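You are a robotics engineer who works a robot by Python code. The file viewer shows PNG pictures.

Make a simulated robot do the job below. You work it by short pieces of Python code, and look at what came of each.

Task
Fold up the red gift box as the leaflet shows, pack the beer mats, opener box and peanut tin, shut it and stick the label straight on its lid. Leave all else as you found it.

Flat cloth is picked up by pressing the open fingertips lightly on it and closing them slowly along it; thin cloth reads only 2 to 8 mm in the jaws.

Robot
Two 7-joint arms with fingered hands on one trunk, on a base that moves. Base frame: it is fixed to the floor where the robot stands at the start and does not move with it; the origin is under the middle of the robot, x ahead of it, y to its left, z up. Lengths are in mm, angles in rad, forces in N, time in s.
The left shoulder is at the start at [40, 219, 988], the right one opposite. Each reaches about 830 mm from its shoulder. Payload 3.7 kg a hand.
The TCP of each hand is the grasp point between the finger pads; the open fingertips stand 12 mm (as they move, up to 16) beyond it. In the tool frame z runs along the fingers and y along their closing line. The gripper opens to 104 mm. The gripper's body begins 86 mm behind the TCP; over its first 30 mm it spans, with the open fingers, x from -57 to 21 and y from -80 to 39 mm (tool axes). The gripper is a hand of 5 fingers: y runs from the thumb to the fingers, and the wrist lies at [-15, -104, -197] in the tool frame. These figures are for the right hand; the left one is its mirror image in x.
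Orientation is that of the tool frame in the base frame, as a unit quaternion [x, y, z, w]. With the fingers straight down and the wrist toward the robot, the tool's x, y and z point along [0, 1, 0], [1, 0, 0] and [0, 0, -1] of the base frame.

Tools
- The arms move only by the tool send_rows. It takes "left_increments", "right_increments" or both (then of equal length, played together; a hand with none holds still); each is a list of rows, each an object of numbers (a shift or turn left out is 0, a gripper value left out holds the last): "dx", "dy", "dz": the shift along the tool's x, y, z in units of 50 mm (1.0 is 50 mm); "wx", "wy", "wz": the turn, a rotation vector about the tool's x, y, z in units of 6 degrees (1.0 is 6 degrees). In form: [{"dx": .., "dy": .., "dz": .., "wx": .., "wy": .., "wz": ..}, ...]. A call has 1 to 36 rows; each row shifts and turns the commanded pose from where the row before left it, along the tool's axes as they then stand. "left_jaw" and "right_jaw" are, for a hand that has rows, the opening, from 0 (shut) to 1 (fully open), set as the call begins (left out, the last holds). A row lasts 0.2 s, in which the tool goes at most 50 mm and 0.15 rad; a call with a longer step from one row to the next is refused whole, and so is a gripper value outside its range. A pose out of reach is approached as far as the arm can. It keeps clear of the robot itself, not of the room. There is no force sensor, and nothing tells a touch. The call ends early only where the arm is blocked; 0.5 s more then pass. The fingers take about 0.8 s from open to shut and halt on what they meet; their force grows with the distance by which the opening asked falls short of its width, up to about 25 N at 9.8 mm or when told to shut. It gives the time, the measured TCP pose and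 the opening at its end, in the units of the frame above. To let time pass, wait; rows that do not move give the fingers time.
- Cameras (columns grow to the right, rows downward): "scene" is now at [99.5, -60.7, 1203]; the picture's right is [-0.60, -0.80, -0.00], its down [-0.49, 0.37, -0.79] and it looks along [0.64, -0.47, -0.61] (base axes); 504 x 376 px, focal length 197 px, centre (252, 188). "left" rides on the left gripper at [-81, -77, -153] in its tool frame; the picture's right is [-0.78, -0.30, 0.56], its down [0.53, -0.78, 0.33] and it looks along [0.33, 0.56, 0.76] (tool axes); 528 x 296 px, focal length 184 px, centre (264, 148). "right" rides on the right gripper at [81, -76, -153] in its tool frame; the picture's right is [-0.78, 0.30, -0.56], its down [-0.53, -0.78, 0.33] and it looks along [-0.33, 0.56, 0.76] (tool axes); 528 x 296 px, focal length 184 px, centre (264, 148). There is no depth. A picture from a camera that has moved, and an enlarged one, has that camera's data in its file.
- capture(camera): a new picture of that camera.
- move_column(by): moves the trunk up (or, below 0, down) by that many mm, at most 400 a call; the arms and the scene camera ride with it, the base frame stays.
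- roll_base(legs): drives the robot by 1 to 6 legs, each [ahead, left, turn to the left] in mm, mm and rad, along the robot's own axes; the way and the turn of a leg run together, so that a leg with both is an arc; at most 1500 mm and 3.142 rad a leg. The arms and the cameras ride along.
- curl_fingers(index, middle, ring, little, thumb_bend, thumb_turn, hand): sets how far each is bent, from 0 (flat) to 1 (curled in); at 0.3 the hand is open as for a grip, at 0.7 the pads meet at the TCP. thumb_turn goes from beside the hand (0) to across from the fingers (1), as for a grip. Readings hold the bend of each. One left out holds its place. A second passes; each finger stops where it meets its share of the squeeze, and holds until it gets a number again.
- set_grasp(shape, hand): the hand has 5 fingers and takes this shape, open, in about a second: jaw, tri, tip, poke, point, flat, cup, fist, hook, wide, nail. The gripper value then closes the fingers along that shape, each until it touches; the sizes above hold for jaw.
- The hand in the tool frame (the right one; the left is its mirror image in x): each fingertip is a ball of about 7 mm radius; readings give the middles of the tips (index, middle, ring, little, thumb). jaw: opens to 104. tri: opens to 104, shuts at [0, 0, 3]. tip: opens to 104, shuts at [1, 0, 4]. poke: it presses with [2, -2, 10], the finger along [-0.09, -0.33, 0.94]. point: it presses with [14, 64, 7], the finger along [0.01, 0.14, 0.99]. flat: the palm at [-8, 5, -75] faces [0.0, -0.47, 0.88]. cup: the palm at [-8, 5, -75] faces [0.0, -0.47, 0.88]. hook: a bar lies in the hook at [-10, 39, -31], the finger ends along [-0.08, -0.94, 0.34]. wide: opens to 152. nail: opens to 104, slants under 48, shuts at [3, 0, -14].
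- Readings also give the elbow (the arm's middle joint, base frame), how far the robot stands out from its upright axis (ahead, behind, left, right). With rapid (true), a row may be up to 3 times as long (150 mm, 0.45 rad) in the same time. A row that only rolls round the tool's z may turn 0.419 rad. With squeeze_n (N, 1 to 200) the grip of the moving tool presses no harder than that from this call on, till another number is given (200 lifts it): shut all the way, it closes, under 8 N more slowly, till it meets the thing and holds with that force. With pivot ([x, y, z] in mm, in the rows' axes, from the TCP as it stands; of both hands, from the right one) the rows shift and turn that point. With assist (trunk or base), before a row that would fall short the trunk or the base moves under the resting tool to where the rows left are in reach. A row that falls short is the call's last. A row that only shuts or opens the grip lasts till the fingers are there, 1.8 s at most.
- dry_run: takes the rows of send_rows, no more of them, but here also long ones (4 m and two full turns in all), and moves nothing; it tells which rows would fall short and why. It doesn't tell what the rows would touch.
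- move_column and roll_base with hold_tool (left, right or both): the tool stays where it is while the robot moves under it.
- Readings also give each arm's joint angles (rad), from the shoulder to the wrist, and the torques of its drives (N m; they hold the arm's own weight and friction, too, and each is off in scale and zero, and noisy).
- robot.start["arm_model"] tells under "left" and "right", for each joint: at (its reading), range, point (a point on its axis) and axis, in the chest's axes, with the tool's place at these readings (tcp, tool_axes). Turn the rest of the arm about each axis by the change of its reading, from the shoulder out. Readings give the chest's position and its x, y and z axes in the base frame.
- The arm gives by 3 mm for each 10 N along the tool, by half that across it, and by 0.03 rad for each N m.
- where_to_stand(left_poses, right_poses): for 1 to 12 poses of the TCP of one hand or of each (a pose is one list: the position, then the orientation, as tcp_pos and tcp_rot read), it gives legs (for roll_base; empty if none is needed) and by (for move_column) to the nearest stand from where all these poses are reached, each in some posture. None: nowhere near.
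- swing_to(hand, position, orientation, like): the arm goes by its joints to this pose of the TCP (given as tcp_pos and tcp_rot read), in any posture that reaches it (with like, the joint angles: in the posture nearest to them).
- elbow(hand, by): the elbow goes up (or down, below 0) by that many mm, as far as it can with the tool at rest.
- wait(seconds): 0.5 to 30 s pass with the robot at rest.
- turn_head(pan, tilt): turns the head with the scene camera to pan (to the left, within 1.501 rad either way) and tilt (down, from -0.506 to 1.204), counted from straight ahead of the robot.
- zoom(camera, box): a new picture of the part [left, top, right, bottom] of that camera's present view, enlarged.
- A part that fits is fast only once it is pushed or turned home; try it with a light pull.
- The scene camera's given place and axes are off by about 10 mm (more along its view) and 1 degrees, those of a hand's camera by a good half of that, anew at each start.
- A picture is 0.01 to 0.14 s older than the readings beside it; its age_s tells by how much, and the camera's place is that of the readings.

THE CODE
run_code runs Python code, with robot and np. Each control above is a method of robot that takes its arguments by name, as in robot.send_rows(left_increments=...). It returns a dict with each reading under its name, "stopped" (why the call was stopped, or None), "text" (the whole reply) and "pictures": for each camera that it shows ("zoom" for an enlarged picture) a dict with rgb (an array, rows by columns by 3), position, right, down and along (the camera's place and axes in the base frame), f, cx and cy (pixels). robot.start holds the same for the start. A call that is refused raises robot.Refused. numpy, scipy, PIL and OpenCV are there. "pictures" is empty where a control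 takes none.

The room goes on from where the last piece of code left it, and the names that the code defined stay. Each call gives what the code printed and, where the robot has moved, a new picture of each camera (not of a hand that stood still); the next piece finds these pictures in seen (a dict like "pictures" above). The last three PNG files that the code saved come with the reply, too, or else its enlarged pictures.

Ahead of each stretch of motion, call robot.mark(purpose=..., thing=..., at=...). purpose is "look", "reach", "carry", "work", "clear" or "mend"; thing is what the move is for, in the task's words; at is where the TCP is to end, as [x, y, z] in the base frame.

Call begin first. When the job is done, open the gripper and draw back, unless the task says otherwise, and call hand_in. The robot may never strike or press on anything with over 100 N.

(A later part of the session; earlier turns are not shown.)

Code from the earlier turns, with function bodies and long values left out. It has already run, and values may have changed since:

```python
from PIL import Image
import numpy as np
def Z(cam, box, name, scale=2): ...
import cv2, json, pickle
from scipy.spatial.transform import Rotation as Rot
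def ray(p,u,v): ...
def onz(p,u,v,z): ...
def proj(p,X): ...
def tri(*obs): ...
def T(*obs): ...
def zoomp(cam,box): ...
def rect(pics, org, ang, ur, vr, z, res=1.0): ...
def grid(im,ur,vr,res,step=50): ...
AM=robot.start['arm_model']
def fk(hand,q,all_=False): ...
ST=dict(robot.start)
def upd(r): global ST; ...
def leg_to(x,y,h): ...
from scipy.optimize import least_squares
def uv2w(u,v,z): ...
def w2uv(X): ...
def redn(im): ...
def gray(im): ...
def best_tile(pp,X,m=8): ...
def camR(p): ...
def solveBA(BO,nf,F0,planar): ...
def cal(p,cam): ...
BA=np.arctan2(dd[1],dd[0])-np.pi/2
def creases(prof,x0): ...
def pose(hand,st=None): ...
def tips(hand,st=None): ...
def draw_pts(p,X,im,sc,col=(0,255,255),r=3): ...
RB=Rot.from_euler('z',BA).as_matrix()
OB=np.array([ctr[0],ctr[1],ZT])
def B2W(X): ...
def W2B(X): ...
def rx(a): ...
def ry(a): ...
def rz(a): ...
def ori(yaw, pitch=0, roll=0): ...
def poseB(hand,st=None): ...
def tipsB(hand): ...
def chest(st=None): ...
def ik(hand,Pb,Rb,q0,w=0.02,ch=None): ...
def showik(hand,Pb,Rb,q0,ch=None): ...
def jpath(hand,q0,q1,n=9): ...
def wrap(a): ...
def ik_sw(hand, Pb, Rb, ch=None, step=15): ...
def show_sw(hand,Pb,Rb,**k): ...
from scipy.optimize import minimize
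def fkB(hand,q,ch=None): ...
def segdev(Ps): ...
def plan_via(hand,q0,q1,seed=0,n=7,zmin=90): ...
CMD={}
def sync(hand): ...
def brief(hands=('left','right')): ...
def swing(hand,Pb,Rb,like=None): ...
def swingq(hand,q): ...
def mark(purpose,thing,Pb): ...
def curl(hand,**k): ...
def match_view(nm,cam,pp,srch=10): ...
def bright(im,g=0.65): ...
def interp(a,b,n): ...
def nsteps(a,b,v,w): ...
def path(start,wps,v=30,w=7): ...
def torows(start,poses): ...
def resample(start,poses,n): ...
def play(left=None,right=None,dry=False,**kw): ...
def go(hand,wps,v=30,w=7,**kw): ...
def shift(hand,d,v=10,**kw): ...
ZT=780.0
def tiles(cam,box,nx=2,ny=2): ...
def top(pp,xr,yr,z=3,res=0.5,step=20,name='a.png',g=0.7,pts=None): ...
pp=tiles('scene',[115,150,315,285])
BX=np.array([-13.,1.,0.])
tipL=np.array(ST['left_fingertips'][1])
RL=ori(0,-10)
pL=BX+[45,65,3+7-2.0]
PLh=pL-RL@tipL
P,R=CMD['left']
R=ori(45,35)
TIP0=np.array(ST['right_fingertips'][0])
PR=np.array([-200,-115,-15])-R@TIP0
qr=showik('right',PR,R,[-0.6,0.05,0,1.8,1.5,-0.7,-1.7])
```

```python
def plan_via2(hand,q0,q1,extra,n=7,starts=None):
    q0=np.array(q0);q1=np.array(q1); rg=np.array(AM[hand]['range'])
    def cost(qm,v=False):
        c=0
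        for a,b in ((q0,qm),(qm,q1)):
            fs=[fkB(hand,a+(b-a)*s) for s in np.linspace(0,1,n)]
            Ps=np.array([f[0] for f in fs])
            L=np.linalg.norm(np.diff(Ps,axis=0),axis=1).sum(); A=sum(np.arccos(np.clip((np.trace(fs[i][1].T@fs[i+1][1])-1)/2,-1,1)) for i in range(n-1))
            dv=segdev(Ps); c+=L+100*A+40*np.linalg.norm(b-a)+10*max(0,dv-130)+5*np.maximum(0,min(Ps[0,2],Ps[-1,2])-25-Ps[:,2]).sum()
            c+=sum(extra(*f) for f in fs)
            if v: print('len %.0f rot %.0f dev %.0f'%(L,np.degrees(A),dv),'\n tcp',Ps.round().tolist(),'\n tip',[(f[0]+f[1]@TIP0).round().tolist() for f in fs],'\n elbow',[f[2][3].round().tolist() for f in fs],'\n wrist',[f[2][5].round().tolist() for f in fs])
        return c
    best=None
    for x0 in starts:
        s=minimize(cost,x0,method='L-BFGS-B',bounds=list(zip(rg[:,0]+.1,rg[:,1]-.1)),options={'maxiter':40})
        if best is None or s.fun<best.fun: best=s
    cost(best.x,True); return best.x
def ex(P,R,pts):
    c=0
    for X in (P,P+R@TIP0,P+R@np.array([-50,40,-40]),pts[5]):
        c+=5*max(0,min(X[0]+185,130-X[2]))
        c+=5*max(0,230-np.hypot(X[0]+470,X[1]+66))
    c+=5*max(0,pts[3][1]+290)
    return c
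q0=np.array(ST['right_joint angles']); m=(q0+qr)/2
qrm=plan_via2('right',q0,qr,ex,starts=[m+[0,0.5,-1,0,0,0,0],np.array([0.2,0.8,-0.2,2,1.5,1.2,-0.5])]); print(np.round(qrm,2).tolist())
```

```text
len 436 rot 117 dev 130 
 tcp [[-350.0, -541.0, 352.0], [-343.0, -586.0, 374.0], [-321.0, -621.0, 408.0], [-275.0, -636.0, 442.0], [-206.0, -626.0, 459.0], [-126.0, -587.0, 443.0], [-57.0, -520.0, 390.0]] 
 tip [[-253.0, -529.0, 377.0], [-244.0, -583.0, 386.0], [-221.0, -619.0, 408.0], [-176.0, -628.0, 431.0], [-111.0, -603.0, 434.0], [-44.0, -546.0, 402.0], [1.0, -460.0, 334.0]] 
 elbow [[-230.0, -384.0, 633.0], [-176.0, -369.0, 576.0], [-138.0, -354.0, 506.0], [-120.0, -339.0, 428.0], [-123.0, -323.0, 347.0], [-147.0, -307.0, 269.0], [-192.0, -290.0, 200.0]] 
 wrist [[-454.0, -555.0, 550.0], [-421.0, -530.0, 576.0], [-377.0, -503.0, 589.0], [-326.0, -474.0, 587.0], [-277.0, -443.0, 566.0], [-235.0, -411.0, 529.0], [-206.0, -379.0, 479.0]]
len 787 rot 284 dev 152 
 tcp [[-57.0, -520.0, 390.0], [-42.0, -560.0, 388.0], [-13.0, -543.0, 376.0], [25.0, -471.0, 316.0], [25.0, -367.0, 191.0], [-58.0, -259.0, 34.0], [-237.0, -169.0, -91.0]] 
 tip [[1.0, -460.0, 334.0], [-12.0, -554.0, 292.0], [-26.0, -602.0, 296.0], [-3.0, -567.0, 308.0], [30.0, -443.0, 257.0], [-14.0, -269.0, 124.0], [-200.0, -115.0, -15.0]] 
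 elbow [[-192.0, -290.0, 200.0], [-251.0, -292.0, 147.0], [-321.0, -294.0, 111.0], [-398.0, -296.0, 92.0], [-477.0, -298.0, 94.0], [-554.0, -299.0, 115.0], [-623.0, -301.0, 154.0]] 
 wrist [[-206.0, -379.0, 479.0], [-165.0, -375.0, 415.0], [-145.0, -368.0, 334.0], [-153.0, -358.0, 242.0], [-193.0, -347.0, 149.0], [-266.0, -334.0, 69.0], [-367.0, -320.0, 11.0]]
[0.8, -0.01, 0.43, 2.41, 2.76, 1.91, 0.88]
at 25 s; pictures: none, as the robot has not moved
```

```python
def fkfast(hand,Q):
    m=AM[hand]; n=len(Q); R=np.tile(np.eye(3),(n,1,1)); t=np.zeros((n,3)); pts=[]
    for i in range(7):
        a=np.array(m['axis'][i]); a=a/np.linalg.norm(a); p=np.array(m['point'][i]); pts.append(R@p+t)
        K=np.array([[0,-a[2],a[1]],[a[2],0,-a[0]],[-a[1],a[0],0]]); th=(Q[:,i]-m['at'][i])[:,None,None]
        Ri=np.eye(3)+np.sin(th)*K+(1-np.cos(th))*(K@K)
        t=t+np.einsum('nij,nj->ni',R,p-Ri@p); R=R@Ri
    cp,cR=chest(); M=RB.T@cR; o=W2B(cp)
    return (R@np.array(m['tcp'])+t)@M.T+o, M@R@np.array(m['tool_axes']).T, np.stack(pts,1)@M.T+o
def plan_multi(hand,q0,q1,extra,k=2,n=7,tries=6,seed=0):
    rg=np.array(AM[hand]['range']); rs=np.random.RandomState(seed); ss=np.linspace(0,1,n)[:,None]
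    def cost(x,v=False):
        Qs=[q0]+list(x.reshape(k,7))+[q1]; Q=np.vstack([a+(b-a)*ss for a,b in zip(Qs[:-1],Qs[1:])])
        P,R,pts=fkfast(hand,Q); L=np.linalg.norm(np.diff(P,axis=0),axis=1).sum()
        A=np.arccos(np.clip((np.einsum('nij,nij->n',R[:-1],R[1:])-1)/2,-1,1-1e-9)).sum()
        c=L+120*A+60*np.linalg.norm(np.diff(np.array(Qs),axis=0),axis=1).sum()+extra(P,R,pts)
        for j in range(k+1):
            Ps=P[j*n:(j+1)*n]; c+=10*max(0,segdev(Ps)-130)+5*np.maximum(0,min(Ps[0,2],Ps[-1,2])-25-Ps[:,2]).sum()
        if v: print('cost %.0f len %.0f rot %.0f'%(c,L,np.degrees(A)),'\n tcp',P[::2].round().tolist(),'\n elbow',pts[::2,3].round().tolist(),'\n wrist',pts[::2,5].round().tolist(),'\n',x.reshape(k,7).round(2).tolist())
        return c
    best=None
    for t_ in range(tries):
        x0=np.array([q0+(q1-q0)*(j+1)/(k+1) for j in range(k)])+rs.randn(1,7)*0.6*(t_>0)
        s=minimize(cost,np.clip(x0,rg[:,0]+.1,rg[:,1]-.1).ravel(),method='L-BFGS-B',bounds=list(zip(rg[:,0]+.1,rg[:,1]-.1))*k,options={'maxiter':120})
        if best is None or s.fun<best.fun: best=s
    cost(best.x,True); return best.x.reshape(k,7),best.fun
def ex2(P,R,pts):
    c=0
    for X in (P,P+R@TIP0,P+R@np.array([-50,40,-40]),pts[:,5]):
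        c+=5*np.maximum(0,np.minimum(X[:,0]+185,130-X[:,2])).sum()+5*np.maximum(0,230-np.hypot(X[:,0]+470,X[:,1]+66)).sum()
    return c+5*np.maximum(0,pts[:,3,1]+280).sum()
R=ori(45,35); cand=[s for s in ik_sw('right',PR,R,step=15) if s[0] in (15,45)]
res=[]
for sw,q,E in cand:
    print(sw,q.round(2).tolist()); res.append(plan_multi('right',q0,q,ex2,k=2,tries=4)+(q,))
```

```text
15 [-0.68, -0.12, 0.22, 1.83, 1.52, -0.99, -1.88]
cost 2422 len 1012 rot 377 
 tcp [[-350.0, -541.0, 352.0], [-375.0, -578.0, 357.0], [-358.0, -604.0, 366.0], [-317.0, -611.0, 327.0], [-295.0, -657.0, 360.0], [-196.0, -654.0, 342.0], [-187.0, -551.0, 219.0], [-247.0, -486.0, 166.0], [-249.0, -425.0, 49.0], [-243.0, -313.0, -42.0], [-237.0, -169.0, -91.0]] 
 elbow [[-230.0, -384.0, 633.0], [-130.0, -351.0, 482.0], [-136.0, -316.0, 297.0], [-249.0, -280.0, 148.0], [-325.0, -293.0, 109.0], [-495.0, -318.0, 98.0], [-644.0, -344.0, 179.0], [-696.0, -356.0, 245.0], [-676.0, -321.0, 207.0], [-649.0, -285.0, 175.0], [-615.0, -249.0, 151.0]] 
 wrist [[-454.0, -555.0, 550.0], [-353.0, -520.0, 572.0], [-248.0, -479.0, 515.0], [-196.0, -434.0, 393.0], [-215.0, -450.0, 331.0], [-298.0, -483.0, 240.0], [-408.0, -514.0, 214.0], [-459.0, -528.0, 226.0], [-445.0, -488.0, 136.0], [-413.0, -416.0, 60.0], [-367.0, -320.0, 11.0]] 
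 [[0.57, -0.06, 0.68, 2.33, 1.6, 1.65, 0.01], [-1.05, 0.18, 0.99, 2.23, 2.27, -0.67, -1.19]]
15 [-0.68, -0.12, 0.22, 1.83, -1.62, 0.99, 1.26]
cost 1864 len 683 rot 326 
 tcp [[-350.0, -541.0, 352.0], [-375.0, -526.0, 360.0], [-366.0, -506.0, 366.0], [-342.0, -480.0, 333.0], [-347.0, -479.0, 343.0], [-333.0, -470.0, 343.0], [-320.0, -452.0, 304.0], [-325.0, -443.0, 271.0], [-264.0, -344.0, 136.0], [-244.0, -244.0, 2.0], [-237.0, -169.0, -91.0]] 
 elbow [[-230.0, -384.0, 633.0], [-130.0, -351.0, 480.0], [-137.0, -316.0, 294.0], [-252.0, -280.0, 146.0], [-311.0, -306.0, 115.0], [-441.0, -357.0, 99.0], [-559.0, -407.0, 144.0], [-604.0, -430.0, 185.0], [-615.0, -373.0, 164.0], [-619.0, -311.0, 152.0], [-615.0, -249.0, 151.0]] 
 wrist [[-454.0, -555.0, 550.0], [-315.0, -558.0, 573.0], [-174.0, -546.0, 473.0], [-130.0, -516.0, 271.0], [-163.0, -533.0, 227.0], [-242.0, -564.0, 162.0], [-330.0, -590.0, 128.0], [-375.0, -601.0, 121.0], [-383.0, -517.0, 59.0], [-380.0, -421.0, 21.0], [-367.0, -320.0, 11.0]] 
 [[0.56, -0.07, 0.93, 1.83, 0.63, 1.91, 1.32], [-0.71, 0.44, 0.73, 1.71, 0.09, 1.91, 1.14]]
45 [-0.7, 0.28, -0.12, 1.83, 1.88, -0.56, -1.96]
cost 2217 len 1011 rot 380 
 tcp [[-350.0, -541.0, 352.0], [-391.0, -658.0, 324.0], [-383.0, -721.0, 336.0], [-371.0, -711.0, 294.0], [-304.0, -691.0, 277.0], [-213.0, -589.0, 185.0], [-226.0, -431.0, 73.0], [-274.0, -345.0, 35.0], [-245.0, -278.0, -12.0], [-234.0, -217.0, -53.0], [-237.0, -169.0, -91.0]] 
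 elbow [[-230.0, -384.0, 633.0], [-122.0, -351.0, 385.0], [-258.0, -316.0, 144.0], [-534.0, -280.0, 107.0], [-566.0, -281.0, 120.0], [-624.0, -281.0, 155.0], [-675.0, -281.0, 203.0], [-696.0, -281.0, 231.0], [-673.0, -310.0, 202.0], [-645.0, -338.0, 179.0], [-615.0, -367.0, 161.0]] 
 wrist [[-454.0, -555.0, 550.0], [-321.0, -536.0, 497.0], [-297.0, -515.0, 357.0], [-405.0, -492.0, 263.0], [-399.0, -493.0, 235.0], [-406.0, -477.0, 170.0], [-448.0, -439.0, 105.0], [-482.0, -413.0, 79.0], [-434.0, -383.0, 48.0], [-395.0, -350.0, 27.0], [-367.0, -320.0, 11.0]] 
 [[-0.35, -0.07, 1.23, 2.41, 2.72, 0.79, -0.49], [-1.03, -0.03, 0.49, 2.03, 2.43, -0.8, -1.86]]
45 [-0.7, 0.28, -0.12, 1.83, -1.27, 0.56, 1.18]
cost 1714 len 679 rot 334 
 tcp [[-350.0, -541.0, 352.0], [-370.0, -531.0, 354.0], [-363.0, -517.0, 352.0], [-347.0, -499.0, 316.0], [-346.0, -493.0, 327.0], [-325.0, -470.0, 318.0], [-317.0, -434.0, 258.0], [-334.0, -413.0, 215.0], [-239.0, -322.0, 112.0], [-219.0, -227.0, -5.0], [-237.0, -169.0, -91.0]] 
 elbow [[-230.0, -384.0, 633.0], [-131.0, -350.0, 485.0], [-134.0, -316.0, 304.0], [-240.0, -280.0, 155.0], [-300.0, -289.0, 119.0], [-436.0, -308.0, 91.0], [-570.0, -326.0, 125.0], [-628.0, -335.0, 163.0], [-623.0, -346.0, 161.0], [-618.0, -356.0, 161.0], [-615.0, -367.0, 161.0]] 
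 wrist [[-454.0, -555.0, 550.0], [-312.0, -566.0, 567.0], [-172.0, -560.0, 461.0], [-135.0, -535.0, 255.0], [-165.0, -536.0, 203.0], [-251.0, -534.0, 116.0], [-368.0, -529.0, 61.0], [-436.0, -525.0, 50.0], [-390.0, -464.0, 28.0], [-366.0, -393.0, 15.0], [-367.0, -320.0, 11.0]] 
 [[0.62, -0.07, 1.05, 1.77, 0.65, 1.91, 1.2], [-0.72, 0.12, 0.72, 1.71, -0.03, 1.86, 0.96]]
at 25 s; pictures: none, as the robot has not moved
```

```python
mark("work","red gift box (hold its base)",CMD['left'][0]+[0,0,-2.5])
shift('left',[0,0,-2.5],v=3); brief(['left'])
vias,_,qr=res[3]
mark("reach","red gift box (front wall)",PR)
for q in vias: swingq('right',q)
swing('right',PR,ori(45,35),qr); brief(); print(ST['right_fingertips'])
```

```text
left tcp [-51.5  53.7  20.5] dev [ 0.2 -0.   1.6] 0.4deg elbow [-344.1  214.8  107.3] w 161.5 bend [0.15, 0.15, 0.15, 0.13, 0.09, 0.0]
   q [0.22, 0.22, -0.47, 2.0, 0.07, -1.66, 0.52] tq [6.71, 0.61, 2.62, 5.34, -0.41, 0.51, 0.24]
   tips [[27.8, 44.9, 15.4], [33.3, 64.4, 9.5], [28.7, 83.9, 16.0], [20.0, 101.7, 35.2], [-78.9, -54.7, 113.5]]
Traceback (most recent call last):
  File "code29", line 6, in <module>
    for q in vias: swingq('right',q)
                   ~~~~~~^^^^^^^^^^^
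  File "code19", line 15, in swingq
    P,R,_=fkB(hand,q); return swing(hand,P,R,q)
                              ~~~~~^^^^^^^^^^^^
  File "code19", line 13, in swing
    r=upd(robot.swing_to(**k)); CMD[hand]=(np.array(Pb,float),np.array(Rb)); return r
          ~~~~~~~~~~~~~~^^^^^
Refused: it found no way there; nothing moved
at 26 s; pictures: scene
```

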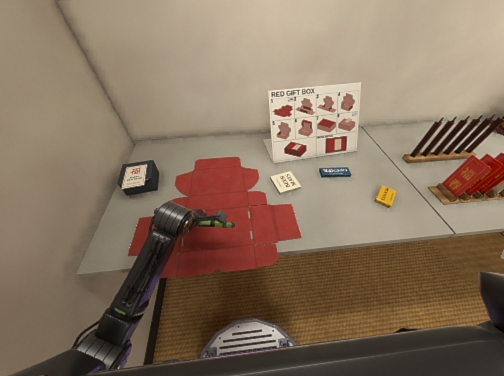

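```python
sync('right'); P,R=CMD['right']
wps=[(np.array([-300,-380,120.]),ori(25,20)),(np.array([-255,-230,-50.]),ori(45,35)),(PR,ori(45,35))]
ps=path(CMD['right'],wps,40,7); print(len(ps)); play(right=ps,dry=True)
```

```text
16
right hand would fall short: row 4, 5, 6, 7, 8, 9 (row 4: joint 4 at its end (1 is at the shoulder); short by 8.0 mm and 0.017 rad; another posture of the arm reaches the last pose; with assist the robot looks for a place from which the rows are in reach)
right fingertips at the last pose, as now bent (base frame): [[373.0, -239.0, 765.0], [288.0, -303.0, 714.0], [293.0, -316.0, 706.0], [308.0, -320.0, 702.0], [308.0, -247.0, 703.0]]
at 26 s; pictures: scene
```

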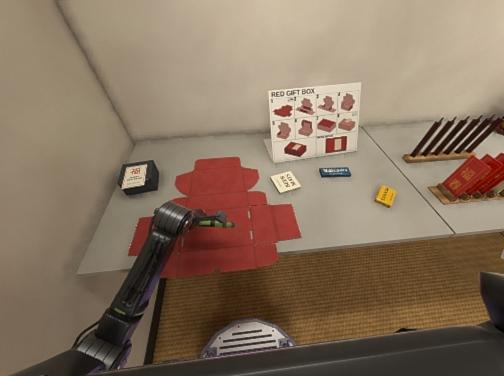

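```python
wps=[(np.array([-300,-520,140.]),ori(20,18)),(np.array([-265,-400,-10.]),ori(40,33)),(np.array([-255,-260,-80.]),ori(45,35)),(PR,ori(45,35))]
ps=path(CMD['right'],wps,42,7); print(len(ps)); play(right=ps,dry=True)
```

```text
18
every row is in reach
right fingertips at the last pose, as now bent (base frame): [[373.0, -239.0, 765.0], [288.0, -303.0, 714.0], [292.0, -317.0, 706.0], [308.0, -320.0, 702.0], [308.0, -247.0, 702.0]]
at 26 s; pictures: scene
```

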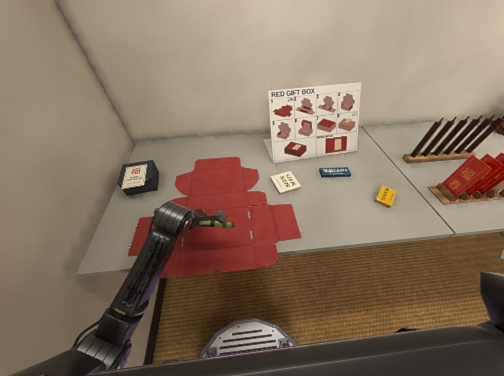

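```python
mark("reach","red gift box (front wall)",PR)
play(right=ps); brief(); print(ST['right_fingertips'],W2B(chest()[0]))
```

```text
left tcp [-50.8  53.5  19.3] dev [ 0.9 -0.2  0.4] 0.3deg elbow [-346.3  215.2  109.2] w 161.5 bend [0.15, 0.15, 0.15, 0.13, 0.09, 0.0]
   q [0.22, 0.22, -0.47, 2.0, 0.07, -1.67, 0.52] tq [7.89, -0.69, 2.99, 5.51, -0.34, 0.66, 0.17]
   tips [[28.4, 44.7, 14.0], [33.7, 65.0, 9.9], [29.4, 83.7, 14.8], [20.7, 101.5, 34.0], [-78.1, -55.2, 112.0]]
right tcp [-239.4 -169.5  -90.6] dev [-2.1 -0.6  0.2] 0.1deg elbow [-503.2 -504.9  191.8] w 74.3 bend [0.0, 1.0, 1.0, 0.99, 0.85, 0.77]
   q [2.77, 2.31, 2.29, 1.84, 0.78, 0.33, -0.47] tq [0.61, -5.94, 1.33, 5.31, -0.11, 0.99, 0.07]
   tips [[-201.1, -115.7, -13.1], [-260.1, -203.5, -46.9], [-253.0, -217.0, -44.7], [-246.7, -228.7, -43.1], [-260.5, -144.9, -74.0]]
[[11.0, 97.8, -26.2], [-9.3, -6.7, -58.0], [-23.9, -9.1, -62.4], [-36.6, -11.3, -66.0], [32.3, 11.5, -12.1]] [-470.1  -65.6  406.7]
at 30 s; pictures: scene, right
```

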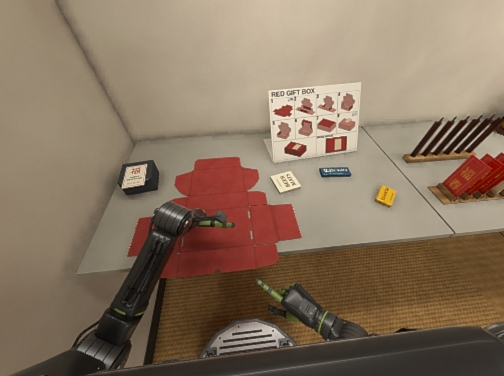

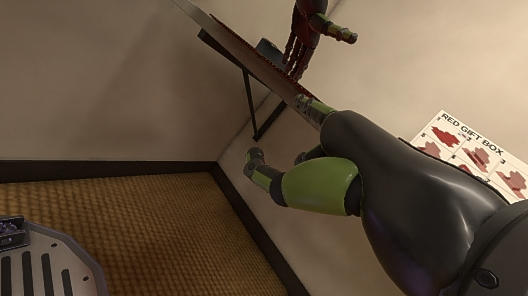

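```python
# ---- box model ----
def Rax(axis,deg): return Rot.from_rotvec(np.array(axis,float)*np.radians(deg)).as_matrix()
def boxmodel(a,pos=None,yaw=0,tilt=None):
    g=lambda k:a.get(k,0.); out={}
    T0=(np.eye(3),np.zeros(3))
    def child(T,p,axis,deg):
        R,t=T; Ri=Rax(axis,deg); p=np.array(p,float); return (R@Ri,t+R@(p-Ri@p))
    def add(n,T,poly): out[n]=(np.array([[x,y,0] for x,y in poly],float)@T[0].T+T[1],T)
    add('base',T0,[(-76,-120),(76,-120),(76,120),(-76,120)])
    Tf=child(T0,(-76,0,0),(0,1,0),g('front')); add('front',Tf,[(-76,-116.5),(-152,-116.5),(-152,116.5),(-76,116.5)])
    Tb=child(T0,(76,0,0),(0,-1,0),g('back')); add('back',Tb,[(76,-116.5),(153,-116.5),(153,116.5),(76,116.5)])
    Tl=child(Tb,(153,0,0),(0,-1,0),g('lid')); add('lid',Tl,[(153,-108.5),(302,-108.5),(302,108.5),(153,108.5)])
    Tt=child(Tl,(302,0,0),(0,-1,0),g('tuck')); add('tuck',Tt,[(302,-104),(353,-104),(367,-98),(373,-84),(373,84),(367,98),(353,104),(302,104)])
    for s,n in ((1,'L'),(-1,'R')):
        ax=(s,0,0)
        T=child(Tf,(0,s*116.5,0),ax,g('fe'+n)); add('fe'+n,T,[(-79,s*116.5),(-79,s*186),(-82,s*188.5),(-135,s*188.5),(-147,s*163),(-150,s*116.5)])
        T=child(Tb,(0,s*116.5,0),ax,g('be'+n)); add('be'+n,T,[(79,s*116.5),(79,s*186),(82,s*188.5),(136,s*188.5),(148,s*163),(151,s*116.5)])
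        T=child(Tl,(0,s*108.5,0),ax,g('w'+n)); add('w'+n,T,[(156,s*108.5),(157,s*120),(167,s*139),(188,s*158),(218,s*176),(272,s*176),(295,s*108.5)])
        T=child(T0,(0,s*120,0),ax,g('s'+n)); add('s'+n,T,[(-77,s*120),(-77,s*196),(77,s*196),(77,s*120)])
        T=child(T,(0,s*196,0),ax,g('t'+n)); add('t'+n,T,[(-73.5,s*196),(-73.5,s*203.5),(73.5,s*203.5),(73.5,s*196)])
        T=child(T,(0,s*203.5,0),ax,g('i'+n)); add('i'+n,T,[(-73.5,s*203.5),(-70.5,s*278),(-54,s*278),(-53,s*281),(-27,s*281),(-26,s*278),(26,s*278),(27,s*281),(53,s*281),(54,s*278),(70.5,s*278),(73.5,s*203.5)])
    R=rz(yaw if 'yaw' not in a else a['yaw'])@ry(-g('tilt'))@rx(g('roll')); t=np.array([g('x'),g('y'),1.5+g('z')])
    return {k:(v@R.T+t,(R@T[0],R@T[1]+t)) for k,(v,T) in out.items()}
def overlay(p,a,name=None,sc=2,g=0.65,hands=('left','right'),only=None):
    im=bright(cv2.resize(p['rgb'],None,fx=sc,fy=sc,interpolation=cv2.INTER_CUBIC),g)
    if a is not None:
      for k,(V_,T_) in boxmodel(a).items():
        if only and k not in only: continue
        W=B2W(V_); W=np.vstack([W,W[:1]])
        for i in range(len(W)-1):
            seg=W[i]+(W[i+1]-W[i])*np.linspace(0,1,max(2,int(np.linalg.norm(W[i+1]-W[i])/6)))[:,None]
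            ok=((seg-p['position'])@p['along'])>20
            for uv in proj(p,seg[ok])*sc if ok.any() else []:
                if abs(uv).max()<5000: cv2.circle(im,(int(uv[0]),int(uv[1])),1,(0,255,255),-1)
    for h in hands:
        X=tips(h); X=X[((X-p['position'])@p['along'])>20]
        if len(X): draw_pts(p,X,im,sc,(255,255,0))
    if name: Image.fromarray(im).save(name)
    return im
def view(cam,box,a=None,name='a.png',**k):
    p=cal(zoomp(cam,box),cam); overlay(p,a,name,**k); return p
A=dict(x=-13,y=1)
view('right',[170,0,380,130],A,'a.png'); view('right',[255,50,343,100],None,'b.png')
TIP0=np.array(ST['right_fingertips'][0]); Rr=ori(45,35)
def fw(th,r,y,off=8.5):  # finger centre behind the front wall at angle th
    c=np.array([A['x']-76,y,1.5]); t=np.radians(th); d=np.array([-np.cos(t),0,np.sin(t)]); n=np.array([-np.sin(t),0,-np.cos(t)])
    return c+r*d+off*n
wps=[(np.array([-152,-70,-14.])-Rr@TIP0,Rr,20)]+[(fw(t,62,-70)-Rr@TIP0,Rr,15) for t in range(0,121,12)]
ps=path(CMD['right'],wps); print(len(ps)); play(right=ps,dry=True)
```

```text
15
every row is in reach
right fingertips at the last pose, as now bent (base frame): [[514.0, -240.0, 839.0], [429.0, -305.0, 805.0], [432.0, -320.0, 808.0], [434.0, -332.0, 810.0], [449.0, -250.0, 778.0]]
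at 30 s; pictures: scene, a.png, b.png
```

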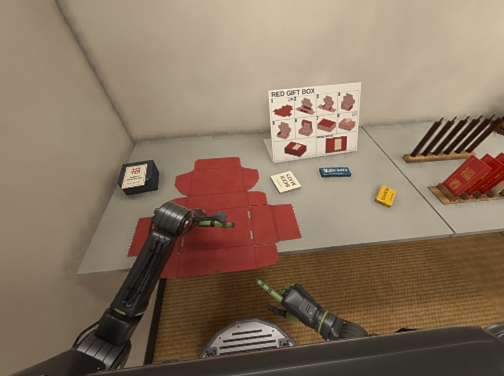

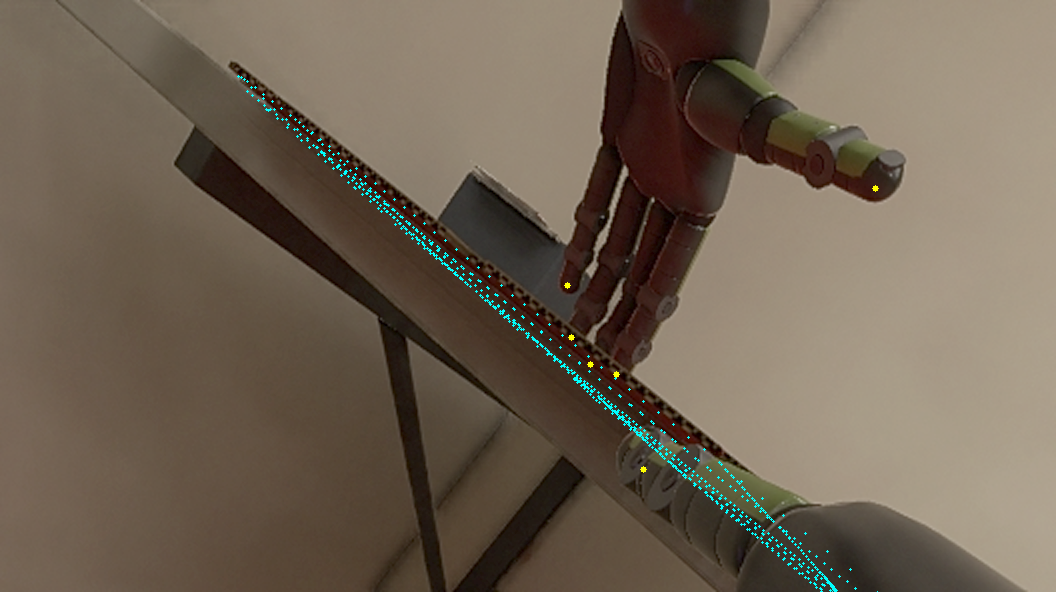

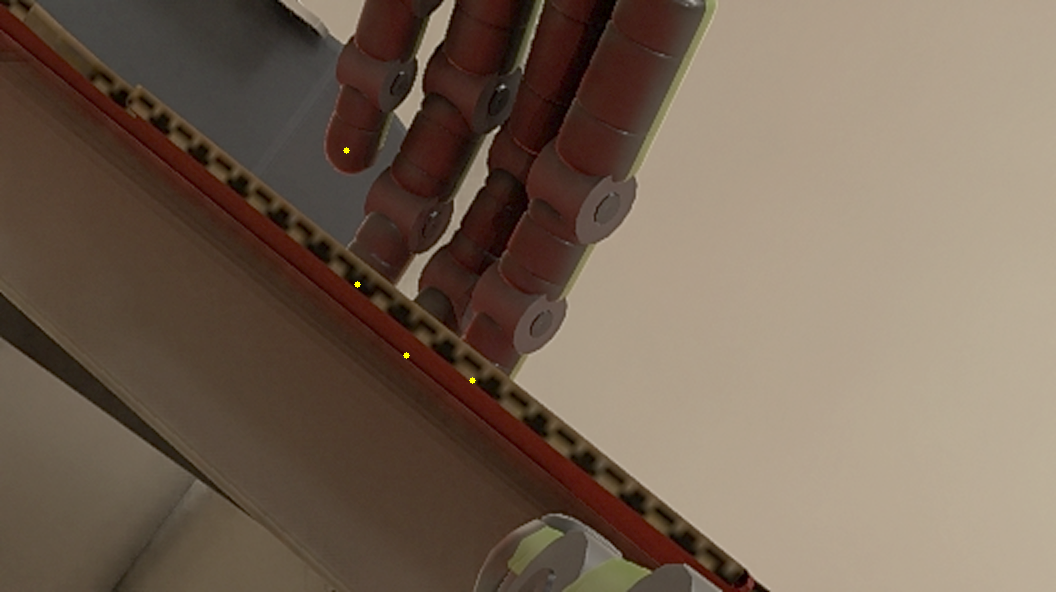

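```python
mark("work","red gift box (fold up the front wall)",fw(115,62,-70)-Rr@TIP0)
wps=[(np.array([-152,-70,-14.])-Rr@TIP0,Rr,20)]+[(fw(t,62,-70)-Rr@TIP0,Rr,15) for t in range(0,61,12)]
ps=path(CMD['right'],wps); P,R=CMD['left']
play(right=ps,left=[(P+[0,0,-2.5],R)]*len(ps)); brief()
A['front']=60
view('scene',[115,150,315,300],A,'a.png'); view('right',[150,0,420,160],A,'b.png');
```

```text
left tcp [-48.   52.4  22. ] dev [ 3.7 -1.3  5.6] 2.0deg elbow [-343.6  214.8  108.7] w 161.5 bend [0.15, 0.13, 0.15, 0.13, 0.08, 0.01]
   q [0.21, 0.22, -0.47, 2.01, 0.06, -1.65, 0.52] tq [3.95, 1.1, 2.03, 2.94, 0.42, -1.0, 0.16]
   tips [[32.2, 42.6, 19.6], [39.8, 61.9, 14.9], [32.4, 82.4, 19.7], [23.3, 100.3, 38.7], [-78.4, -55.8, 114.2]]
right tcp [-169.1 -123.2  -26.6] dev [-3.5  0.6  0. ] 0.4deg elbow [-513.7 -457.6  153.6] w 79.6 bend [0.0, 1.0, 1.0, 1.0, 0.85, 0.77]
   q [2.78, 2.52, 2.56, 2.02, 0.78, -0.13, -0.53] tq [2.27, -2.49, 2.96, 7.41, 0.19, 1.38, 0.11]
   tips [[-129.1, -71.0, 56.5], [-189.7, -157.2, 17.2], [-182.4, -169.7, 19.5], [-176.2, -181.5, 22.8], [-190.3, -98.7, -10.1]]
at 33 s; pictures: scene, right, a.png, b.png
```

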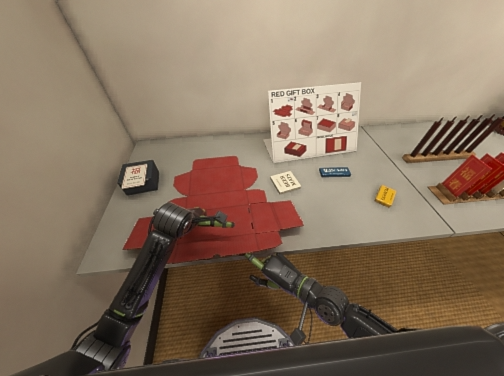

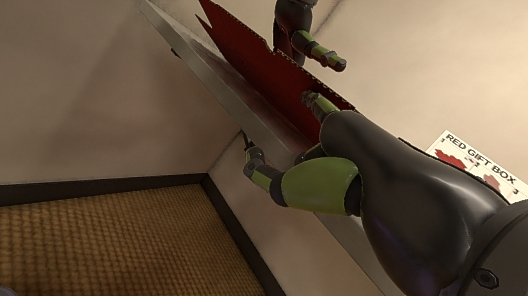

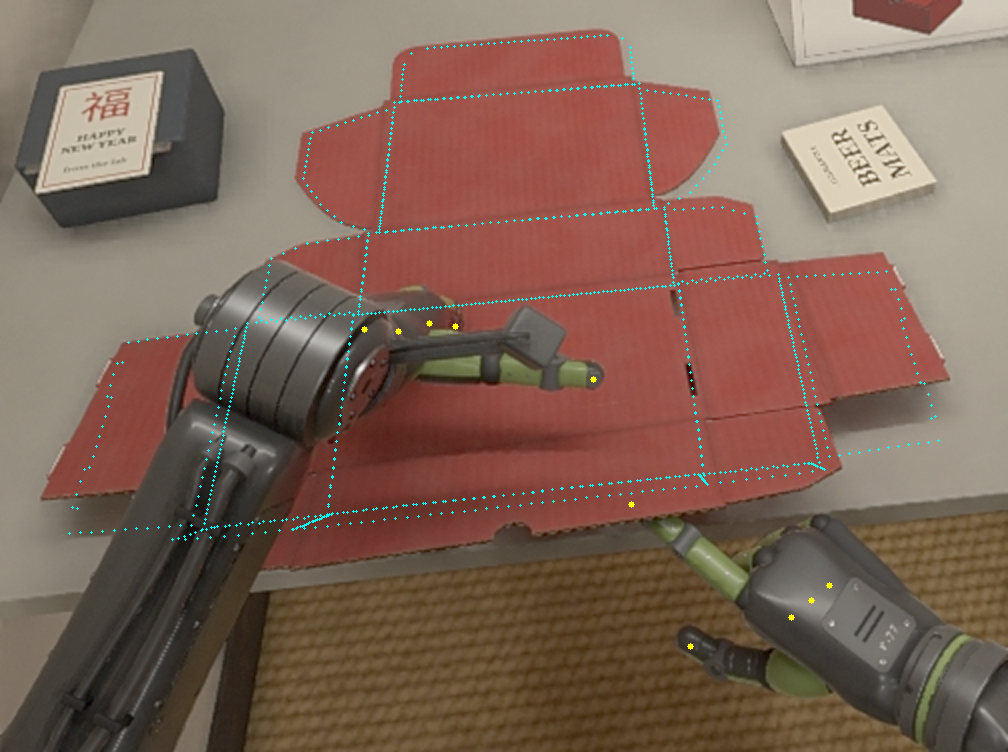

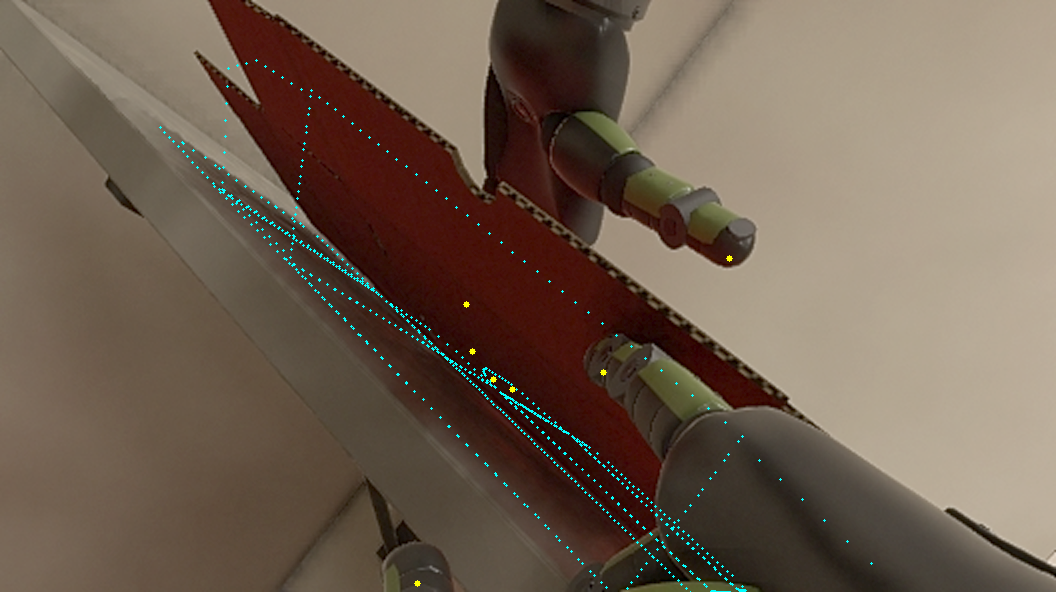

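```python
pL=np.array([-8,15,0.]); PLh=pL-RL@tipL; P,R=CMD['left']
mark("mend","red gift box (hold its base nearer the front crease)",PLh)
go('left',[(P+[-5,-5,35],RL,14),(PLh+[-6,0,46],RL,25),(PLh+[-2,0,16],RL,8),(PLh,RL,5)]); brief()
view('scene',[115,150,315,300],A,'a.png'); view('right',[150,0,420,160],A,'b.png');
```

```text
left tcp [-87.    4.8  23.3] dev [4.7 2.1 9.9] 3.5deg elbow [-343.3  215.6  107. ] w 161.5 bend [0.15, 0.14, 0.15, 0.13, 0.08, 0.01]
   q [0.22, 0.24, -0.71, 2.08, -0.03, -1.7, 0.75] tq [0.25, 0.17, 0.58, 0.64, 2.07, -1.25, 0.08]
   tips [[-7.6, -3.4, 22.6], [-1.3, 13.9, 17.7], [-6.9, 35.7, 23.3], [-16.8, 53.4, 42.0], [-118.6, -104.1, 114.3]]
right tcp [-170.1 -124.   -28.5] dev [-4.4 -0.2 -1.9] 0.5deg elbow [-511.6 -456.6  154.4] w 70.9 bend [0.01, 1.0, 1.0, 1.0, 0.85, 0.77]
   q [2.78, 2.53, 2.57, 2.02, 0.78, -0.14, -0.53] tq [4.12, -2.1, 2.71, 9.8, 0.49, 2.38, 0.2]
   tips [[-131.3, -69.0, 43.0], [-190.6, -157.7, 15.5], [-183.4, -170.3, 17.9], [-177.2, -182.1, 21.2], [-191.1, -99.4, -12.0]]
at 36 s; pictures: scene, right, left, a.png, b.png
```

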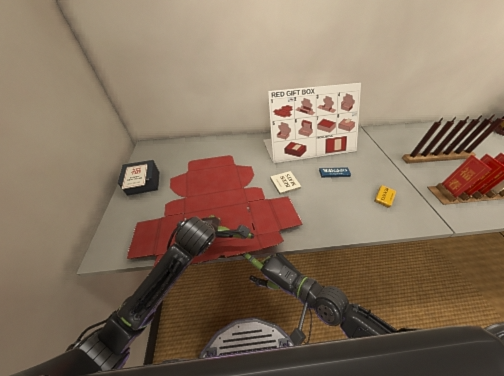

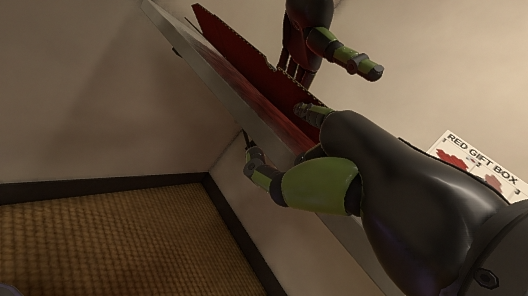

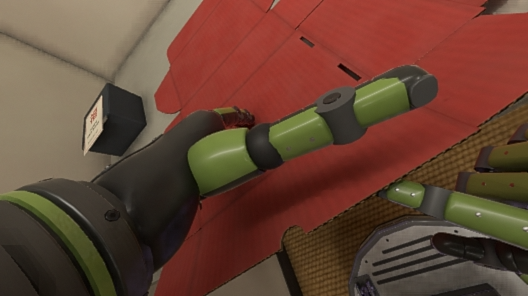

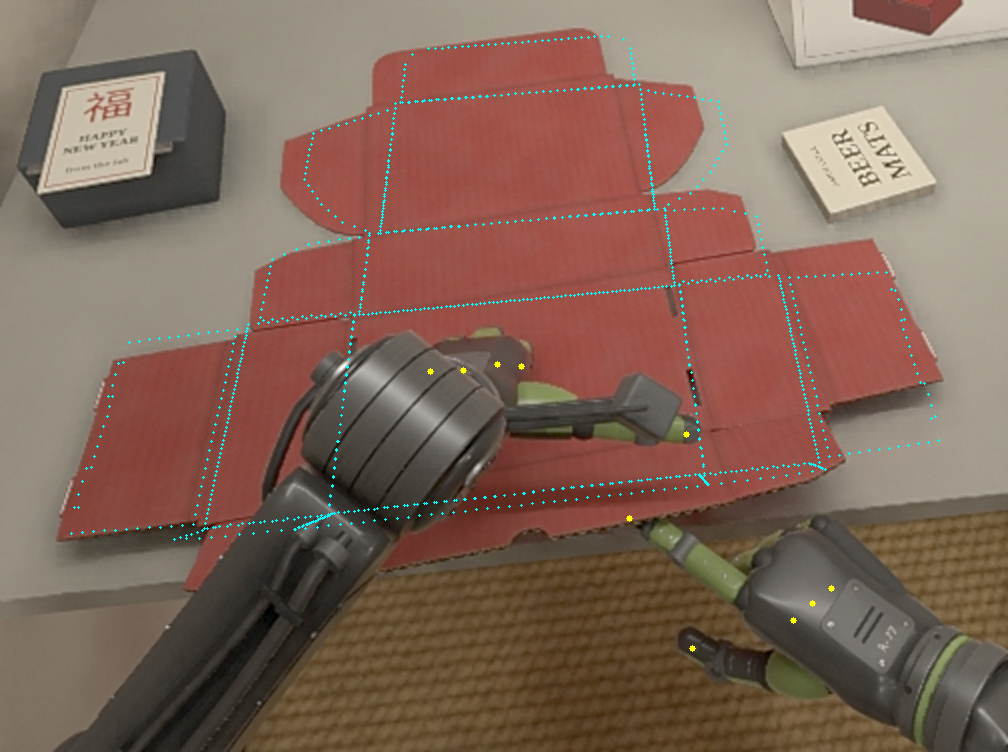

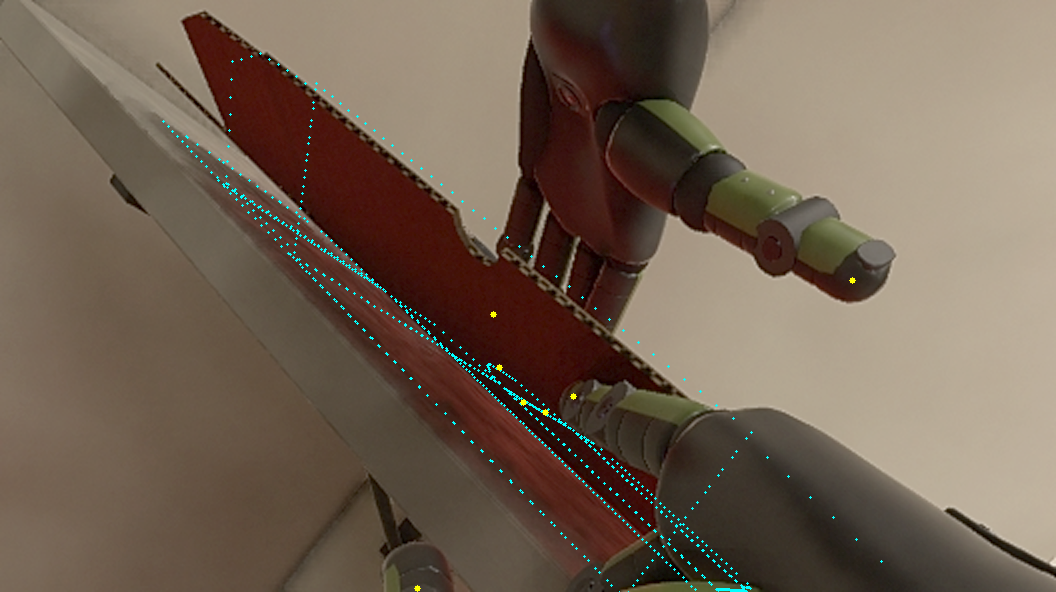

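```python
from scipy.ndimage import map_coordinates, gaussian_filter
def mpt(M,panel,x,y,z=0): R,t=M[panel][1]; return R@np.array([x,y,z],float)+t
def fitpts(A,free,obs,sc=2,prior=None):
    def f(x):
        a=dict(A); a.update(zip(free,x)); M=boxmodel(a); r=[]
        for p,panel,bx,by,u,v in obs:
            X=B2W(mpt(M,panel,bx,by)); d=(X-p['position'])@p['along']
            r+=list((proj(p,X)[0]-np.array([u,v])/sc)*d/p['f'])
        r+=[(x[i]-A.get(k,0))/60 for i,k in enumerate(free)]
        if prior: r+=list(prior(a,M))
        return np.array(r)
    s=least_squares(f,[A.get(k,0.) for k in free],loss='soft_l1',f_scale=2); a=dict(A); a.update(zip(free,[float(round(v,1)) for v in s.x]))
    print({k:a[k] for k in free},'res',np.round(np.hypot(s.fun[:2*len(obs):2],s.fun[1:2*len(obs):2]),1).tolist()); return a
ps_=view('scene',[115,150,315,300],None,'a.png'); pr_=view('right',[150,0,420,160],None,'b.png')
obs=[(ps_,'iL',-70.5,278,58,541),(ps_,'iL',70.5,278,114,361),(ps_,'iR',-70.5,-278,942,380),(ps_,'iR',70.5,-278,874,240),(ps_,'wL',272,176,286,141),(ps_,'wR',272,-176,693,86),(ps_,'beR',136,-188.5,741,196),(ps_,'beL',136,188.5,256,269),(ps_,'feR',-135,-188.5,844,460),(ps_,'feL',-135,188.5,185,586),(ps_,'front',-152,0,531,540),(ps_,'base',40,-113,673,302),
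(pr_,'feL',-135,188.5,184,19),(pr_,'feL',-147,163,205,13),(pr_,'front',-152,10,455,210),(pr_,'front',-152,-10,506,251),(pr_,'iL',-70.5,278,158,65)]
A=fitpts(A,['x','y','z','yaw','tilt','roll','front','back'],obs)
```

```text
{'x': -7.0, 'y': -1.4, 'z': 15.1, 'yaw': 5.0, 'tilt': -8.1, 'roll': 0.1, 'front': 20.2, 'back': 7.8} res [0.9, 0.8, 0.6, 1.6, 0.5, 1.4, 0.7, 0.2, 2.7, 2.8, 2.5, 1.7, 4.4, 3.4, 1.4, 3.0, 5.5]
at 36 s; pictures: a.png, b.png
```

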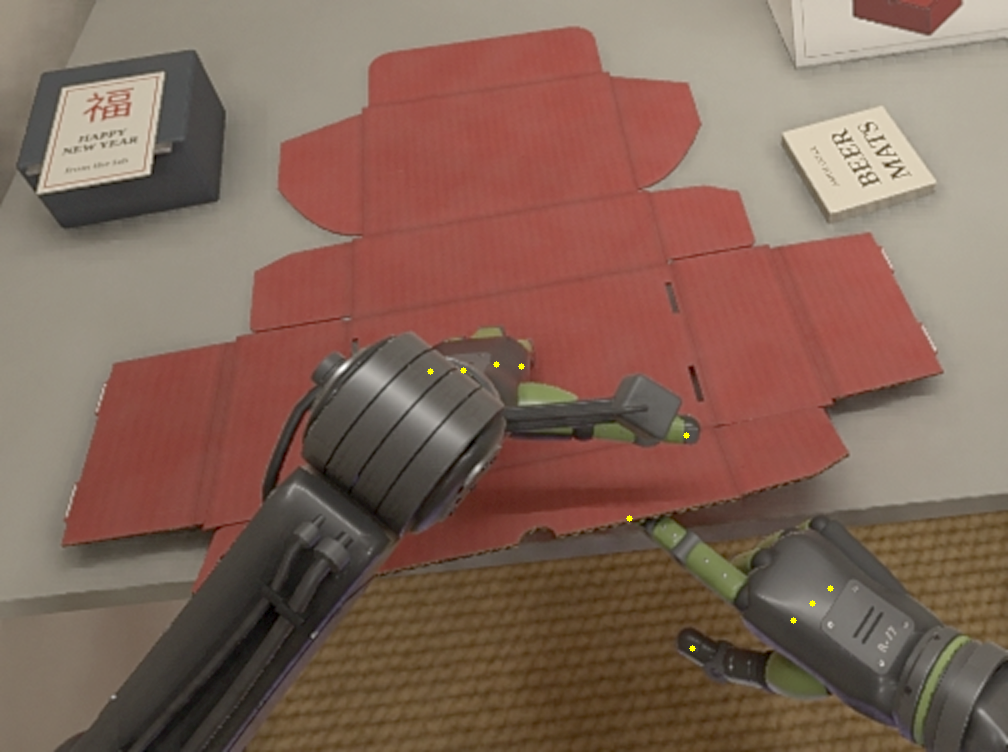

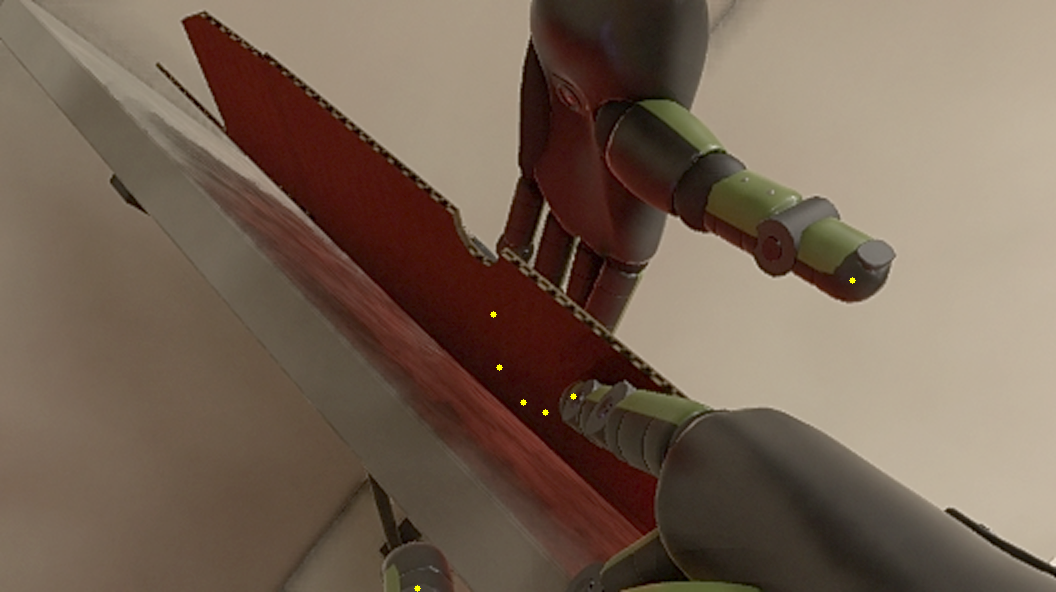

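```python
print(ST['right_fingertips'][0])
mark("work","red gift box (fold up the front wall)",np.array([-88,-30,62])-Rr@TIP0)
wps=[(np.array(p,float)-Rr@TIP0,Rr,9) for p in ([-116,-55,62],[-104,-42,64],[-90,-32,63])]
ps=path(CMD['right'],wps); P,R=CMD['left']
play(right=ps,left=[(P+[0,0,-3],R)]*len(ps)); brief(); print(ST['right_fingertips'][0])
ps_=view('scene',[115,150,315,300],None,'a.png'); pr_=view('right',[150,0,420,160],None,'b.png')
```

```text
[11.4, 95.2, -21.4]
left tcp [-86.4   5.7  18.5] dev [5.3 3.  8.1] 2.9deg elbow [-343.1  215.2  107.3] w 162.1 bend [0.16, 0.11, 0.15, 0.13, 0.08, 0.01]
   q [0.22, 0.24, -0.7, 2.07, -0.03, -1.69, 0.75] tq [0.89, -2.0, 0.14, 2.81, 2.37, -1.13, 0.01]
   tips [[-7.2, -0.4, 16.5], [3.7, 13.9, 14.1], [-6.4, 36.7, 17.5], [-16.0, 54.4, 36.4], [-116.8, -103.1, 110.0]]
right tcp [-135.4  -87.5  -12.9] dev [-7.2 -1.7  1.7] 0.2deg elbow [-470.6 -445.5  139.1] w 49.1 bend [0.18, 1.0, 1.0, 1.0, 0.85, 0.77]
   q [2.96, 2.56, 2.42, 2.0, 0.13, -0.21, 0.17] tq [4.84, -0.22, 3.23, 8.39, -0.04, 2.03, 0.07]
   tips [[-106.2, -35.1, 32.6], [-156.4, -121.5, 30.7], [-149.3, -134.1, 33.0], [-143.2, -145.9, 36.3], [-156.5, -62.9, 3.5]]
[16.4, 73.4, -4.0]
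at 39 s; pictures: scene, right, left, a.png, b.png
```

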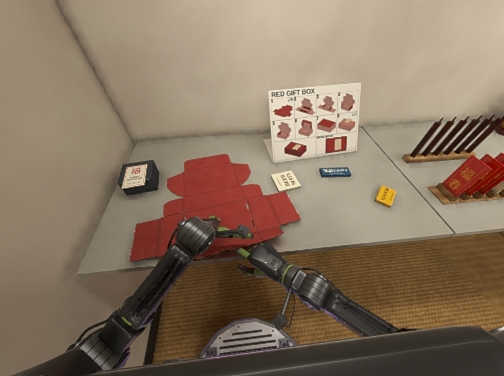

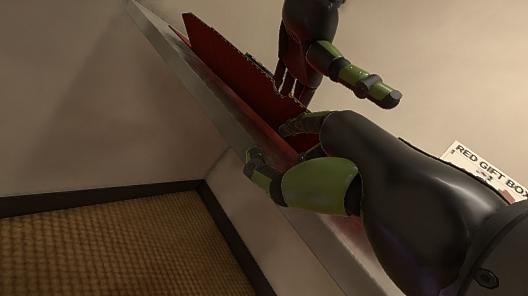

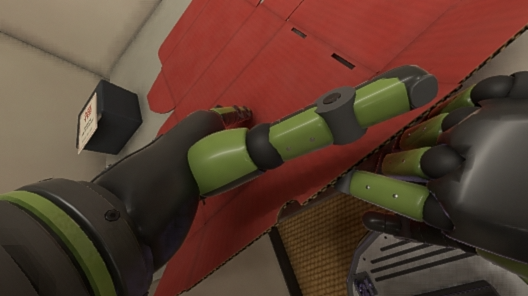

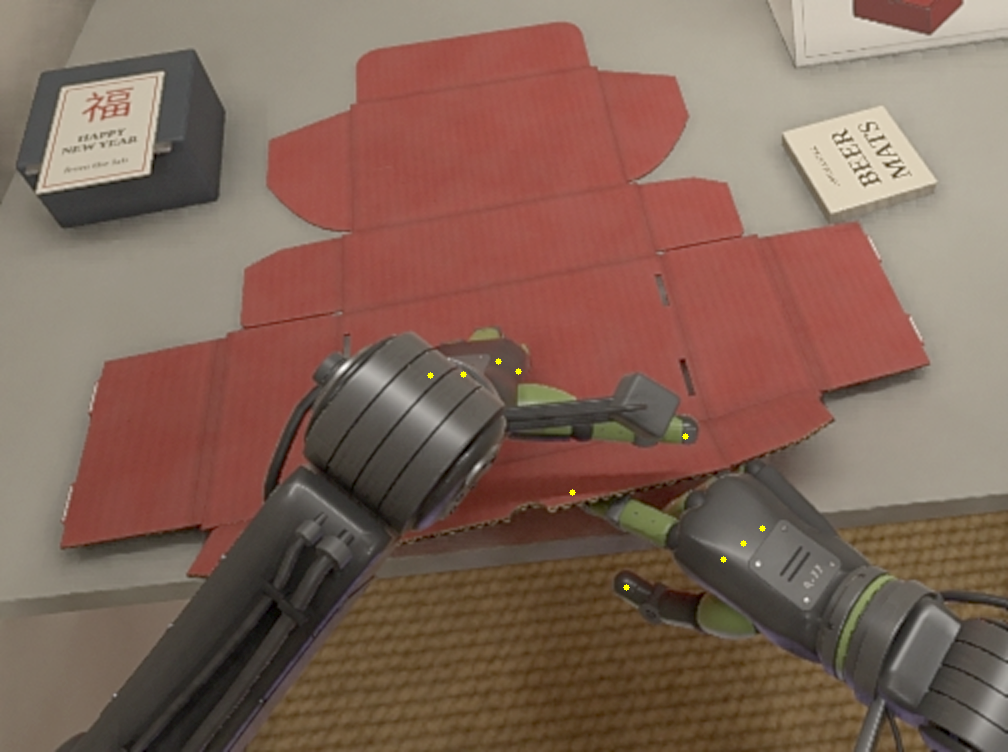

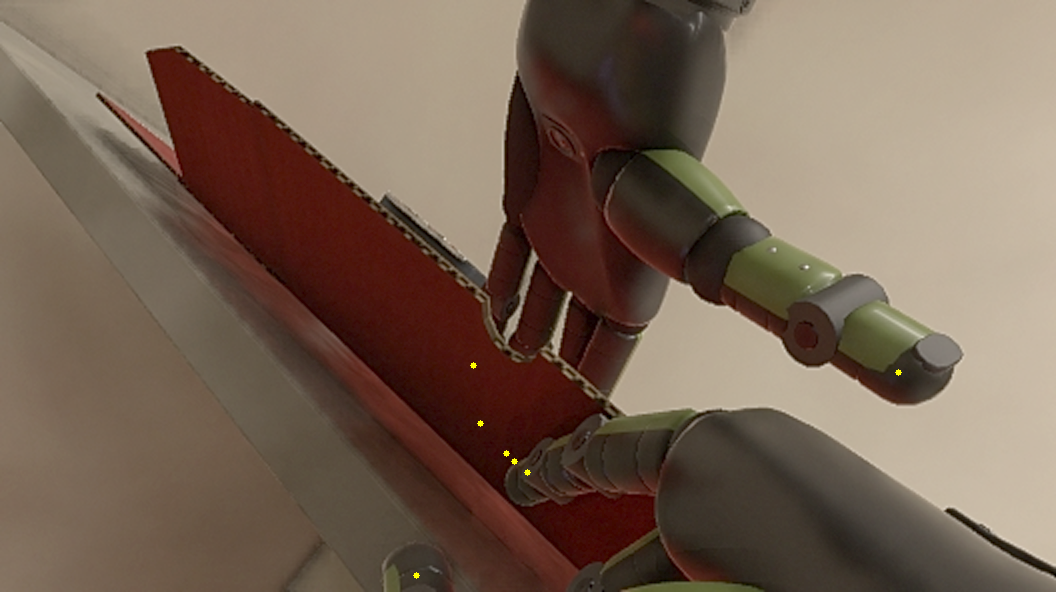

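```python
mark("clear","red gift box (front wall)",np.array([-205,-135,35])-Rr@TIP0)
go('right',[(np.array([-135,-55,45])-Rr@TIP0,Rr,12),(np.array([-205,-135,35])-Rr@TIP0,Rr,25)]); brief(); print(ST['right_fingertips'][0])
ps_=view('scene',[115,150,315,300],None,'a.png'); pr_=view('right',[150,0,420,160],None,'b.png')
```

```text
left tcp [-88.9   3.6  13.8] dev [2.8 0.9 3.4] 1.8deg elbow [-348.   216.8  106.8] w 159.5 bend [0.17, 0.12, 0.15, 0.13, 0.08, 0.01]
   q [0.22, 0.24, -0.7, 2.06, -0.01, -1.69, 0.75] tq [3.62, -1.07, 1.12, 3.65, 1.02, -0.4, 0.05]
   tips [[-11.2, -7.1, 8.0], [-1.6, 0.3, 8.7], [-8.9, 34.4, 11.3], [-18.1, 52.1, 30.3], [-118.0, -104.9, 106.1]]
right tcp [-249.4 -192.3  -42.9] dev [-6.2 -3.5 -0.3] 0.1deg elbow [-538.1 -519.9  227.6] w 72.8 bend [0.0, 1.0, 1.0, 1.0, 0.85, 0.77]
   q [2.53, 2.25, 2.56, 2.03, 0.57, 0.24, -0.29] tq [-0.2, -5.04, 1.44, 5.23, -0.08, 0.9, 0.04]
   tips [[-213.0, -138.5, 33.1], [-270.3, -226.3, 0.7], [-261.9, -241.1, 2.5], [-256.9, -250.7, 6.3], [-270.6, -167.7, -26.4]]
[12.2, 95.9, -25.5]
at 42 s; pictures: scene, right, left, a.png, b.png
```

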